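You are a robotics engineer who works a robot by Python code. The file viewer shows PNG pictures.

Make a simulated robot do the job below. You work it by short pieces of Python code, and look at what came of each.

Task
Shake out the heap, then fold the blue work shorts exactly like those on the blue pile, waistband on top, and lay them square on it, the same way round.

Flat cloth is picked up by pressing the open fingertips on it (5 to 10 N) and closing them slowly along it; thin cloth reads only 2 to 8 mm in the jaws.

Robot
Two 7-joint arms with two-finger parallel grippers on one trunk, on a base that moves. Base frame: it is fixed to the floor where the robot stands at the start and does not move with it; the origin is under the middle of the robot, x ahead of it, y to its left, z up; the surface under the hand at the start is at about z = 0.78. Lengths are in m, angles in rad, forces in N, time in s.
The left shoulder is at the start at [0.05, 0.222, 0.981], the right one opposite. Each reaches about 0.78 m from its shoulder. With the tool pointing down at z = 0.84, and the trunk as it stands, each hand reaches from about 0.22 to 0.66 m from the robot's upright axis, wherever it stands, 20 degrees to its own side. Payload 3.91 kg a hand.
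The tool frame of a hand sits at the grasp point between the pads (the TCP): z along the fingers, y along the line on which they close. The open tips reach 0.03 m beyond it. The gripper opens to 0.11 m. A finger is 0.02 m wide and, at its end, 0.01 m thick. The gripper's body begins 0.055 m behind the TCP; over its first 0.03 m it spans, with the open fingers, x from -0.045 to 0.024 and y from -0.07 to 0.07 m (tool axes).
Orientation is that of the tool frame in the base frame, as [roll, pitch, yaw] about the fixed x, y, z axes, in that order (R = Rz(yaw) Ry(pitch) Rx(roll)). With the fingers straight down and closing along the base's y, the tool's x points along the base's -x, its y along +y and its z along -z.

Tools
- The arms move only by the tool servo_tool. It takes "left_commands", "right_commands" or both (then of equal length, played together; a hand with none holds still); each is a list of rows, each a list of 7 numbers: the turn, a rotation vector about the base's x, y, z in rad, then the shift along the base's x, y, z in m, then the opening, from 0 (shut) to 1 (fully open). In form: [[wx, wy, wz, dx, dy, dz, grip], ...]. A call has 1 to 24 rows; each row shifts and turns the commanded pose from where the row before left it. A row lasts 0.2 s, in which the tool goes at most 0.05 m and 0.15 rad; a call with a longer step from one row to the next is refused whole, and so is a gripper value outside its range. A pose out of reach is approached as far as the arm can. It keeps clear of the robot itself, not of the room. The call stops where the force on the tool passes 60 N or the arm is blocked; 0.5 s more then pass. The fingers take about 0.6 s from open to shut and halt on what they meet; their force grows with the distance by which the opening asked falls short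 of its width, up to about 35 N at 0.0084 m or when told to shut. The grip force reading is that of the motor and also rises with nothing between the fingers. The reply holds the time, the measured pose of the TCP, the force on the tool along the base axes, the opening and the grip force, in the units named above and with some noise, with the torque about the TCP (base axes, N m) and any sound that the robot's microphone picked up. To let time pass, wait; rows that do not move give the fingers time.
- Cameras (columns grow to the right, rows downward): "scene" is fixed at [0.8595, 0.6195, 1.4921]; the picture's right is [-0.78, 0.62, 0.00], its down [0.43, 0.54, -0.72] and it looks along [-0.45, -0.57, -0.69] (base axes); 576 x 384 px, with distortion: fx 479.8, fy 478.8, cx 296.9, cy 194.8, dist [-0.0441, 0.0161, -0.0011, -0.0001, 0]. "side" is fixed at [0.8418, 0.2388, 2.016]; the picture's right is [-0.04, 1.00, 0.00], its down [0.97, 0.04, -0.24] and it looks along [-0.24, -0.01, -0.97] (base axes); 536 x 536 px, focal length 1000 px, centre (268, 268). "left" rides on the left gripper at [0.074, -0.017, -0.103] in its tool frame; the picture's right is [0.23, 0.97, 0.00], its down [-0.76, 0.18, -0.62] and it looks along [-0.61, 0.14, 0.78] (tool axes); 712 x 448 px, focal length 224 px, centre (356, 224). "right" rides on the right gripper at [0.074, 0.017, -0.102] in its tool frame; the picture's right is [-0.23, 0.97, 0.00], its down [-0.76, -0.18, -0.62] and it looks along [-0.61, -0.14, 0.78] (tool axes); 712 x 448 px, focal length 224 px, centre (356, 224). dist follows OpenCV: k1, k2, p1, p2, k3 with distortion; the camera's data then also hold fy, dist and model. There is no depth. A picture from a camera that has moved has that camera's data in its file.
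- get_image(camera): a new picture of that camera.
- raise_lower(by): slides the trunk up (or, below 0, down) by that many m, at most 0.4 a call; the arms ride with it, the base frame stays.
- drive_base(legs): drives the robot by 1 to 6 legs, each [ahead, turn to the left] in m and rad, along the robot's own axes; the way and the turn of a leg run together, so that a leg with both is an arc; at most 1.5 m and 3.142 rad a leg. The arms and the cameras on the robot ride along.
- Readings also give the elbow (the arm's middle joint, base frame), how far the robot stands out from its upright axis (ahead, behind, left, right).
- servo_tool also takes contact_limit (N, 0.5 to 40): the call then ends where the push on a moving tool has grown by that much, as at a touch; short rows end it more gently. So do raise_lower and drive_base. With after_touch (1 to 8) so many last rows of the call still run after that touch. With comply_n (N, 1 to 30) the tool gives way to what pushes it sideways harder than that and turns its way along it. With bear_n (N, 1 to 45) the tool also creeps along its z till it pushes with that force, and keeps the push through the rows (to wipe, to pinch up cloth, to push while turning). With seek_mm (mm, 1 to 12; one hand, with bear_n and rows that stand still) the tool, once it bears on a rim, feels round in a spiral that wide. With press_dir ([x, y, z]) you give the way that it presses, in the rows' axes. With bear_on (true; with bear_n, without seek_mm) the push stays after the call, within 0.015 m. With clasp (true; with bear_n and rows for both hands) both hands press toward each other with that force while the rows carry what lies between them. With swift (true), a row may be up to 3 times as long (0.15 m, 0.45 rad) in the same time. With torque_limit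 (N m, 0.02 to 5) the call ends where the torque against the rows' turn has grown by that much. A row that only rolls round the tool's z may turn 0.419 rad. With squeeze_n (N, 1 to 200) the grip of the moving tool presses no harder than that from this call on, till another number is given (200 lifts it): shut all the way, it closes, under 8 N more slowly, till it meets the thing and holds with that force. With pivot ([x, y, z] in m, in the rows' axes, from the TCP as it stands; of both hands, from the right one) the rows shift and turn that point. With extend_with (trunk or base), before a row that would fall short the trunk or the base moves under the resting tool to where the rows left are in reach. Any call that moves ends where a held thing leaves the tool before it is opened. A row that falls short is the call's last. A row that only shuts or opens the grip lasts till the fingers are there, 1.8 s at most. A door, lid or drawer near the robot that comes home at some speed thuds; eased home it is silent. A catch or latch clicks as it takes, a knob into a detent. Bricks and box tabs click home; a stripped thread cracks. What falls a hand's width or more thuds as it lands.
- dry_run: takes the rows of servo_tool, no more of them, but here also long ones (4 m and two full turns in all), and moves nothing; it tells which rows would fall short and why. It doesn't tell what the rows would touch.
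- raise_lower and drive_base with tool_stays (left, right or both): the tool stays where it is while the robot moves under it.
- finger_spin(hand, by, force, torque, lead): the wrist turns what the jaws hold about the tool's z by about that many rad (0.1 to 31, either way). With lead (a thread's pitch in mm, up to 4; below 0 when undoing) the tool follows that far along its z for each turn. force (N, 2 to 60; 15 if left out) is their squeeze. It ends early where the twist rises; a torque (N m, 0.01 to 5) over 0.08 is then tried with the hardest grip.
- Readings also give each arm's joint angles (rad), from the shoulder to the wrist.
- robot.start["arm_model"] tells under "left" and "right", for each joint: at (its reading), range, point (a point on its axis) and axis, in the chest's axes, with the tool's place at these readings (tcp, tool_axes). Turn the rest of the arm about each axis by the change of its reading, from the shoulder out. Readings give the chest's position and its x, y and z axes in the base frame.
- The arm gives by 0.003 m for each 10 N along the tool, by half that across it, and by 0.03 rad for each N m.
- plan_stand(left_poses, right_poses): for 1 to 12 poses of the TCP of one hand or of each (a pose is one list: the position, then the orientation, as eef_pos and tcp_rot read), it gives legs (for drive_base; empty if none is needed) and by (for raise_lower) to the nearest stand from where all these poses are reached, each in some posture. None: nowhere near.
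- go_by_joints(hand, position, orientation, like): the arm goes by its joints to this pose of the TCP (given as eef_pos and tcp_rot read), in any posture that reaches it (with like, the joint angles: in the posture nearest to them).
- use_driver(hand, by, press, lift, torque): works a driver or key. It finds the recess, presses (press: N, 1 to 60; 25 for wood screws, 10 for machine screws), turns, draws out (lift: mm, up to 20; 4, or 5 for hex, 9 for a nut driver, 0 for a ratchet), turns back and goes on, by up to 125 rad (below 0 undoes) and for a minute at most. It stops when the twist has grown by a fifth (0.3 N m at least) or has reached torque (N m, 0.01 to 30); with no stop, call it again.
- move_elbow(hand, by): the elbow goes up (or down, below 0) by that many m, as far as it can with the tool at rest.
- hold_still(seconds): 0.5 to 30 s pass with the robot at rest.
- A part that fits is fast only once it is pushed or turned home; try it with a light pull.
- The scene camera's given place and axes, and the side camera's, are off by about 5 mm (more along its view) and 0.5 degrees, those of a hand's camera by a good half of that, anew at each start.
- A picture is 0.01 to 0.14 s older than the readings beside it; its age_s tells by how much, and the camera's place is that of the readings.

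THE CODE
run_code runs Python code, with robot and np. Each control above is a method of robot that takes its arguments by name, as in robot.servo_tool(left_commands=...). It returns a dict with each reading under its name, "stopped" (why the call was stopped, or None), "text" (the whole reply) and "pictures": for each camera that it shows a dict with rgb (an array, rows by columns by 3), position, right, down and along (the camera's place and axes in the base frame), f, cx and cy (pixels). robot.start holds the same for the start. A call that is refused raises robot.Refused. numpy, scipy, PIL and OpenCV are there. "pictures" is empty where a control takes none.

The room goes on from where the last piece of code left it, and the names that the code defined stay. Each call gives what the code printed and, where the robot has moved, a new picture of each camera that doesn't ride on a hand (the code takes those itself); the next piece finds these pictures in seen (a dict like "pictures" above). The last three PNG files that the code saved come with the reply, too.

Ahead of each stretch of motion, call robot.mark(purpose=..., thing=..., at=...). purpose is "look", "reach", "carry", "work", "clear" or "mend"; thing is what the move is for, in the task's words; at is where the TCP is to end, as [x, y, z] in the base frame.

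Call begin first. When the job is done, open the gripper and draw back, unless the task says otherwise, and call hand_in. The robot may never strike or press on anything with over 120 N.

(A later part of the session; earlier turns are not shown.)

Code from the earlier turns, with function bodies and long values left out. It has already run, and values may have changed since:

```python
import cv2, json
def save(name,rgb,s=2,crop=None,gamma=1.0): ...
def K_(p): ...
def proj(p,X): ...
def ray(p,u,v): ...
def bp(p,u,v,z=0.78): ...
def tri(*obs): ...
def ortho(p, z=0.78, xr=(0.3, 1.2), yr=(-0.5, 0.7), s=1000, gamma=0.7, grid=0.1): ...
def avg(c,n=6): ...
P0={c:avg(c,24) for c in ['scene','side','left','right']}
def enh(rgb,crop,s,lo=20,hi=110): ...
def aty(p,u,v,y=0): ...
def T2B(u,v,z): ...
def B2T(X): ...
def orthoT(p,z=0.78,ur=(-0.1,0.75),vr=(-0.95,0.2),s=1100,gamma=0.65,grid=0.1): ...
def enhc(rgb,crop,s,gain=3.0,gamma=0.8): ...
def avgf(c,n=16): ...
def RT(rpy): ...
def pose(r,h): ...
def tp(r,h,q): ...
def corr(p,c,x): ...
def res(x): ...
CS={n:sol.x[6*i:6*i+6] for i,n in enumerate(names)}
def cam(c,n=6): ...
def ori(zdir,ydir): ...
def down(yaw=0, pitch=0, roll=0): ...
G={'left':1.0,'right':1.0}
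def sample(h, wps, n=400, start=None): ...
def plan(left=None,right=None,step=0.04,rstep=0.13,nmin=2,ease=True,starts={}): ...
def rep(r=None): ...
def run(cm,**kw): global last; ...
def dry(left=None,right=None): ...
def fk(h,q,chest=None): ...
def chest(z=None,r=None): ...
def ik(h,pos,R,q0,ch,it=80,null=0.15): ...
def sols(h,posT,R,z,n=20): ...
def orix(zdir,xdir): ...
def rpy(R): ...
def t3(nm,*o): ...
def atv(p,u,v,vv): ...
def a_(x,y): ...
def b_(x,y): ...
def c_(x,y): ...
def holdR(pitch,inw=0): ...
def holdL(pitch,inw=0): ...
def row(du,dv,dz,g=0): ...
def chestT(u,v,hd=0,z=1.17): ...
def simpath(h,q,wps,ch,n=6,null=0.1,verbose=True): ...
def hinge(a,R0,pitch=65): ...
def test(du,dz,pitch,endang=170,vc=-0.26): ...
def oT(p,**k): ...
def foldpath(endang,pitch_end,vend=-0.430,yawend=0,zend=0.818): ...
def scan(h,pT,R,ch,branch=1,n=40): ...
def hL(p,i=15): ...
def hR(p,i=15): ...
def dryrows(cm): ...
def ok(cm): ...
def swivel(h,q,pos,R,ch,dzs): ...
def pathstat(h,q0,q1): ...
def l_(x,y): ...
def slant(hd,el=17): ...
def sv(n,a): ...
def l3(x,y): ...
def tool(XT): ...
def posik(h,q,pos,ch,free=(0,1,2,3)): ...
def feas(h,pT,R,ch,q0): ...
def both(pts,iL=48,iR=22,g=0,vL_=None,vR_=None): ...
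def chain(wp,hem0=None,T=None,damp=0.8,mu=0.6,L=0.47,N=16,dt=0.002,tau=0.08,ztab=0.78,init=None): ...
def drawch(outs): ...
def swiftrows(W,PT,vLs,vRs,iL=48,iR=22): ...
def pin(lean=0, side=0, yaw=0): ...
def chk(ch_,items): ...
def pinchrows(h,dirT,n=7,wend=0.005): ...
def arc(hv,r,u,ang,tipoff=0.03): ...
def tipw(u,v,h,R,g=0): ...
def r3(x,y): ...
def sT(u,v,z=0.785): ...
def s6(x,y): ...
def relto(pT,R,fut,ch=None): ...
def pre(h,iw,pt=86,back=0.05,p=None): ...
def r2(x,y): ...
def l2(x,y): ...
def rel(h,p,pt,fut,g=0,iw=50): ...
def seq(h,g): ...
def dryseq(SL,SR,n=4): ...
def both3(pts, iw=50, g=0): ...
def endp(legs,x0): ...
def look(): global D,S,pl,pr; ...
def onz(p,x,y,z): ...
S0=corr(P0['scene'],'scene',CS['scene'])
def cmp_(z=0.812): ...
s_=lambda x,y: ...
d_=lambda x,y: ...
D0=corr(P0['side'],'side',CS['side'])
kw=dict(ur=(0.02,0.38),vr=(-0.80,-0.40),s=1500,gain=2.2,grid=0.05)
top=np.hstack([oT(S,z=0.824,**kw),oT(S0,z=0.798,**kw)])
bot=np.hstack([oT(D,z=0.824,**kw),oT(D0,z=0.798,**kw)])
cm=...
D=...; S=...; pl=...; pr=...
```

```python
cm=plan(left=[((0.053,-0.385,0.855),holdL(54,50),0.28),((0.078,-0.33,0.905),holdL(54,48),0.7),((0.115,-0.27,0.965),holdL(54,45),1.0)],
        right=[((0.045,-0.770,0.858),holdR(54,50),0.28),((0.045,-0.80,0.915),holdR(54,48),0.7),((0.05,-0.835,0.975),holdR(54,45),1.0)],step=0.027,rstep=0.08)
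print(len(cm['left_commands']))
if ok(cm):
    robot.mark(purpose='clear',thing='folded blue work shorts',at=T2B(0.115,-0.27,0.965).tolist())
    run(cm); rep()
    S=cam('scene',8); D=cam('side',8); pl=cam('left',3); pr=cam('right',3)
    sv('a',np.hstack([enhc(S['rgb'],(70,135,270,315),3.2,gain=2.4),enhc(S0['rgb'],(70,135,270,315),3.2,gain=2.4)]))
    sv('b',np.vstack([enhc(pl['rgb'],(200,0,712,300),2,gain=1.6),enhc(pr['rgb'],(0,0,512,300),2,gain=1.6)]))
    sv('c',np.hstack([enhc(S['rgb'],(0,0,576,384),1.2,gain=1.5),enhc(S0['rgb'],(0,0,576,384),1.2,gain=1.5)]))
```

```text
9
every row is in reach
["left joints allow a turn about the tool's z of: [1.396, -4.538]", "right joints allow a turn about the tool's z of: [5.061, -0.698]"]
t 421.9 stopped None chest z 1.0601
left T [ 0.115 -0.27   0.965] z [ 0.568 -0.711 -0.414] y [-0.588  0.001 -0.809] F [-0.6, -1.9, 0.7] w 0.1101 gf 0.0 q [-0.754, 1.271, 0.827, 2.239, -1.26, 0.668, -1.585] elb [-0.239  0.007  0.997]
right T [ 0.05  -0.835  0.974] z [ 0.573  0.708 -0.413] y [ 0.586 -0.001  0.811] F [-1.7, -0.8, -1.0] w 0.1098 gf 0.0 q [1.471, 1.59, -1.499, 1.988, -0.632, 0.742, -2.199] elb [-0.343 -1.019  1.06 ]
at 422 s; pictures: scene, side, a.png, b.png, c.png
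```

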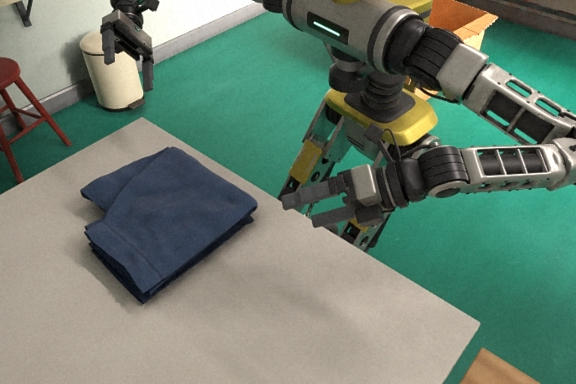

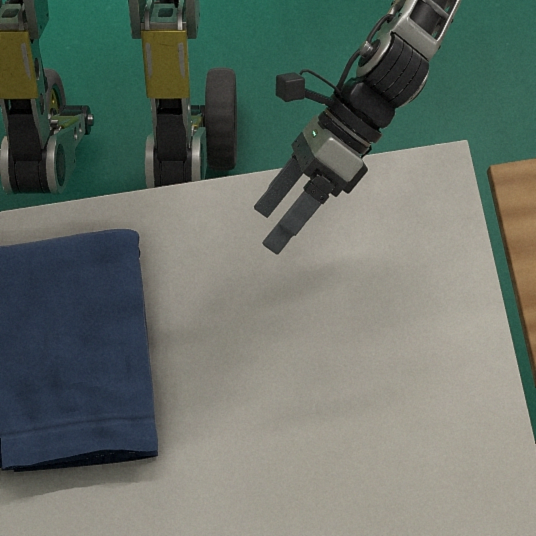

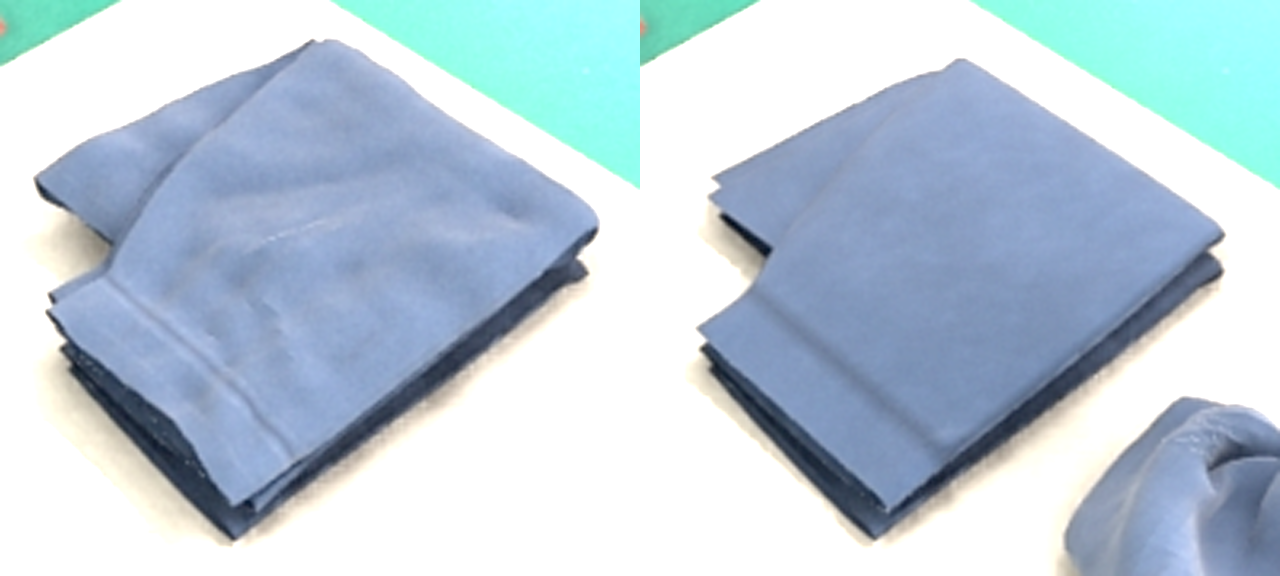

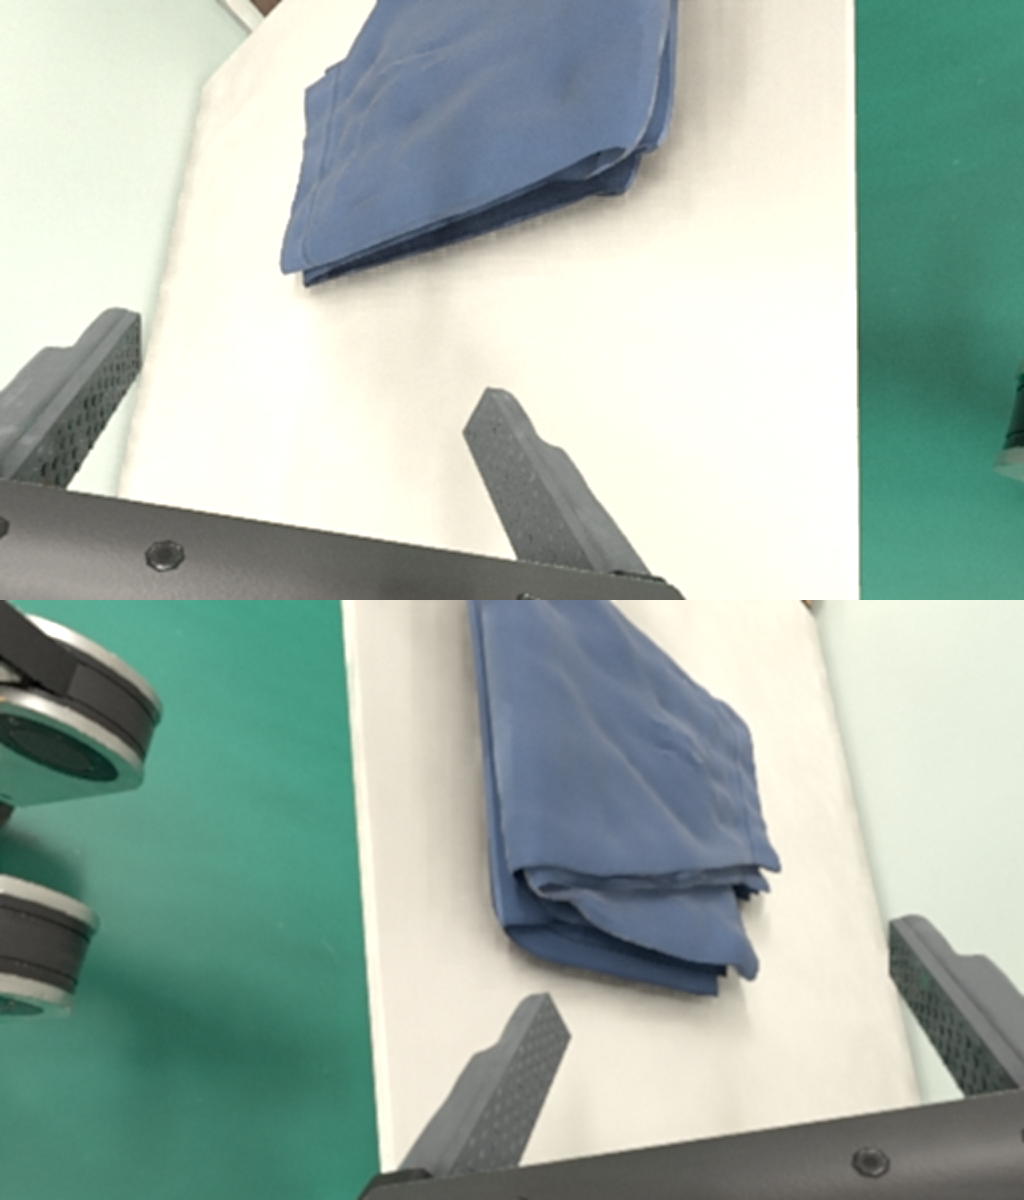

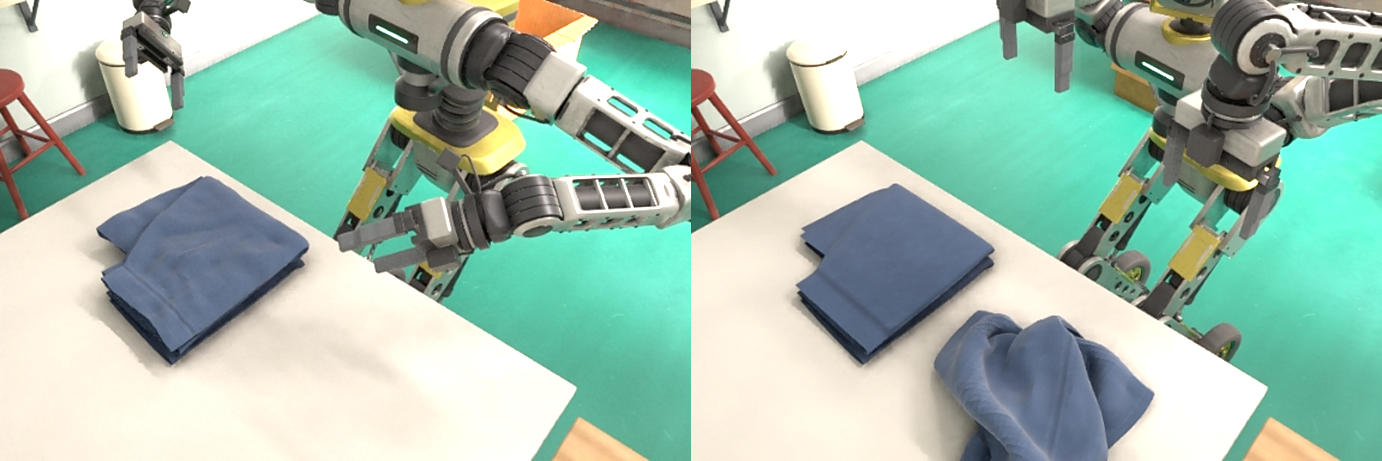

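```python
Sa,Da=S,D
last=robot.hold_still(seconds=2)
S=cam('scene',8); D=cam('side',8); pr=cam('right',3); pl=cam('left',3)
m=lambda p,c:cv2.GaussianBlur(p['rgb'].astype(np.float32),(0,0),1.2)[c[1]:c[3],c[0]:c[2]].mean(2)
print('change',np.abs(m(S,(70,135,270,315))-m(Sa,(70,135,270,315))).max(),np.abs(m(D,(0,215,175,490))-m(Da,(0,215,175,490))).max())
kw=dict(ur=(0.02,0.38),vr=(-0.80,-0.40),s=2400,gain=2.2,grid=0)
a=oT(S,z=0.822,**kw); b=oT(S0,z=0.798,**kw)
mk=lambda im:(im[...,2].astype(int)-im[...,0]>20)&(im[...,1].astype(int)-im[...,0]<45)&(im[...,2]>130)
ma,mb=mk(a),mk(b)
ma[:50]=0; mb[:50]=0
print('IoU',(ma&mb).sum()/(ma|mb).sum(),'centre shift (u,v)',(np.argwhere(ma).mean(0)-np.argwhere(mb).mean(0))/2400)
cs,_=cv2.findContours(mb.astype(np.uint8),cv2.RETR_EXTERNAL,cv2.CHAIN_APPROX_NONE)
a=a.copy(); cv2.drawContours(a,[max(cs,key=cv2.contourArea)],-1,(255,0,0),1); sv('a',a)
sv('b',enhc(pr['rgb'],(225,100,400,215),6,gain=2.0))
```

```text
change 1.7047424 1.9910889
IoU 0.8898006820627506 centre shift (u,v) [0.004 0.01 ]
at 424 s; pictures: scene, side, a.png, b.png
```

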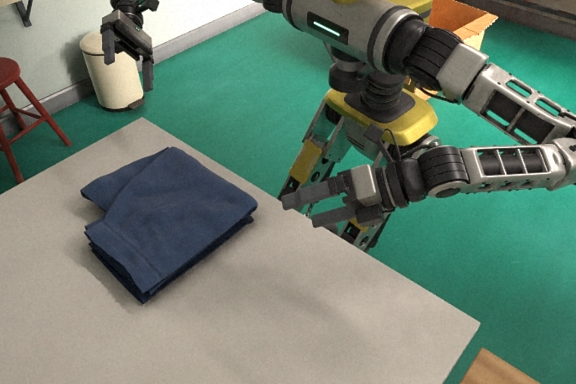

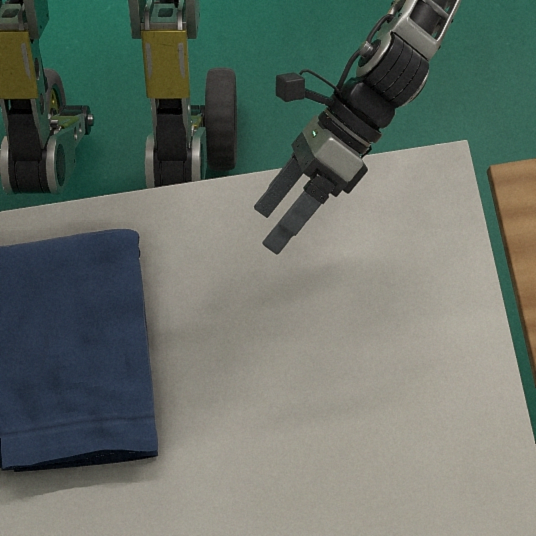

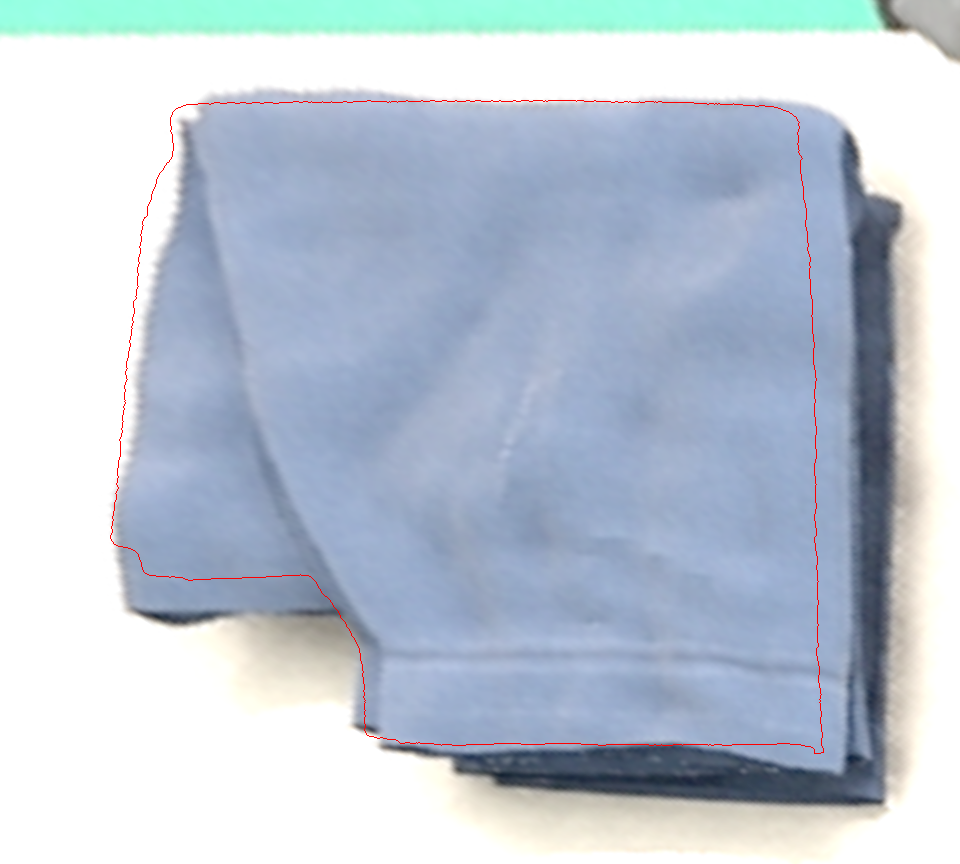

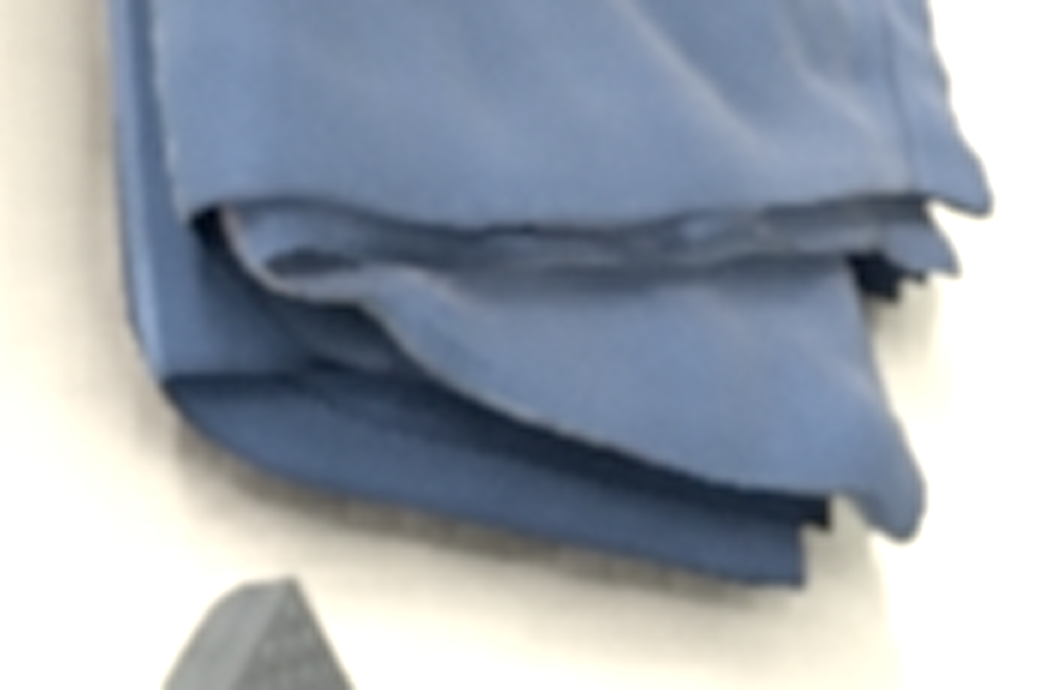

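Request:
hand_in()

```text
Handed in.
```

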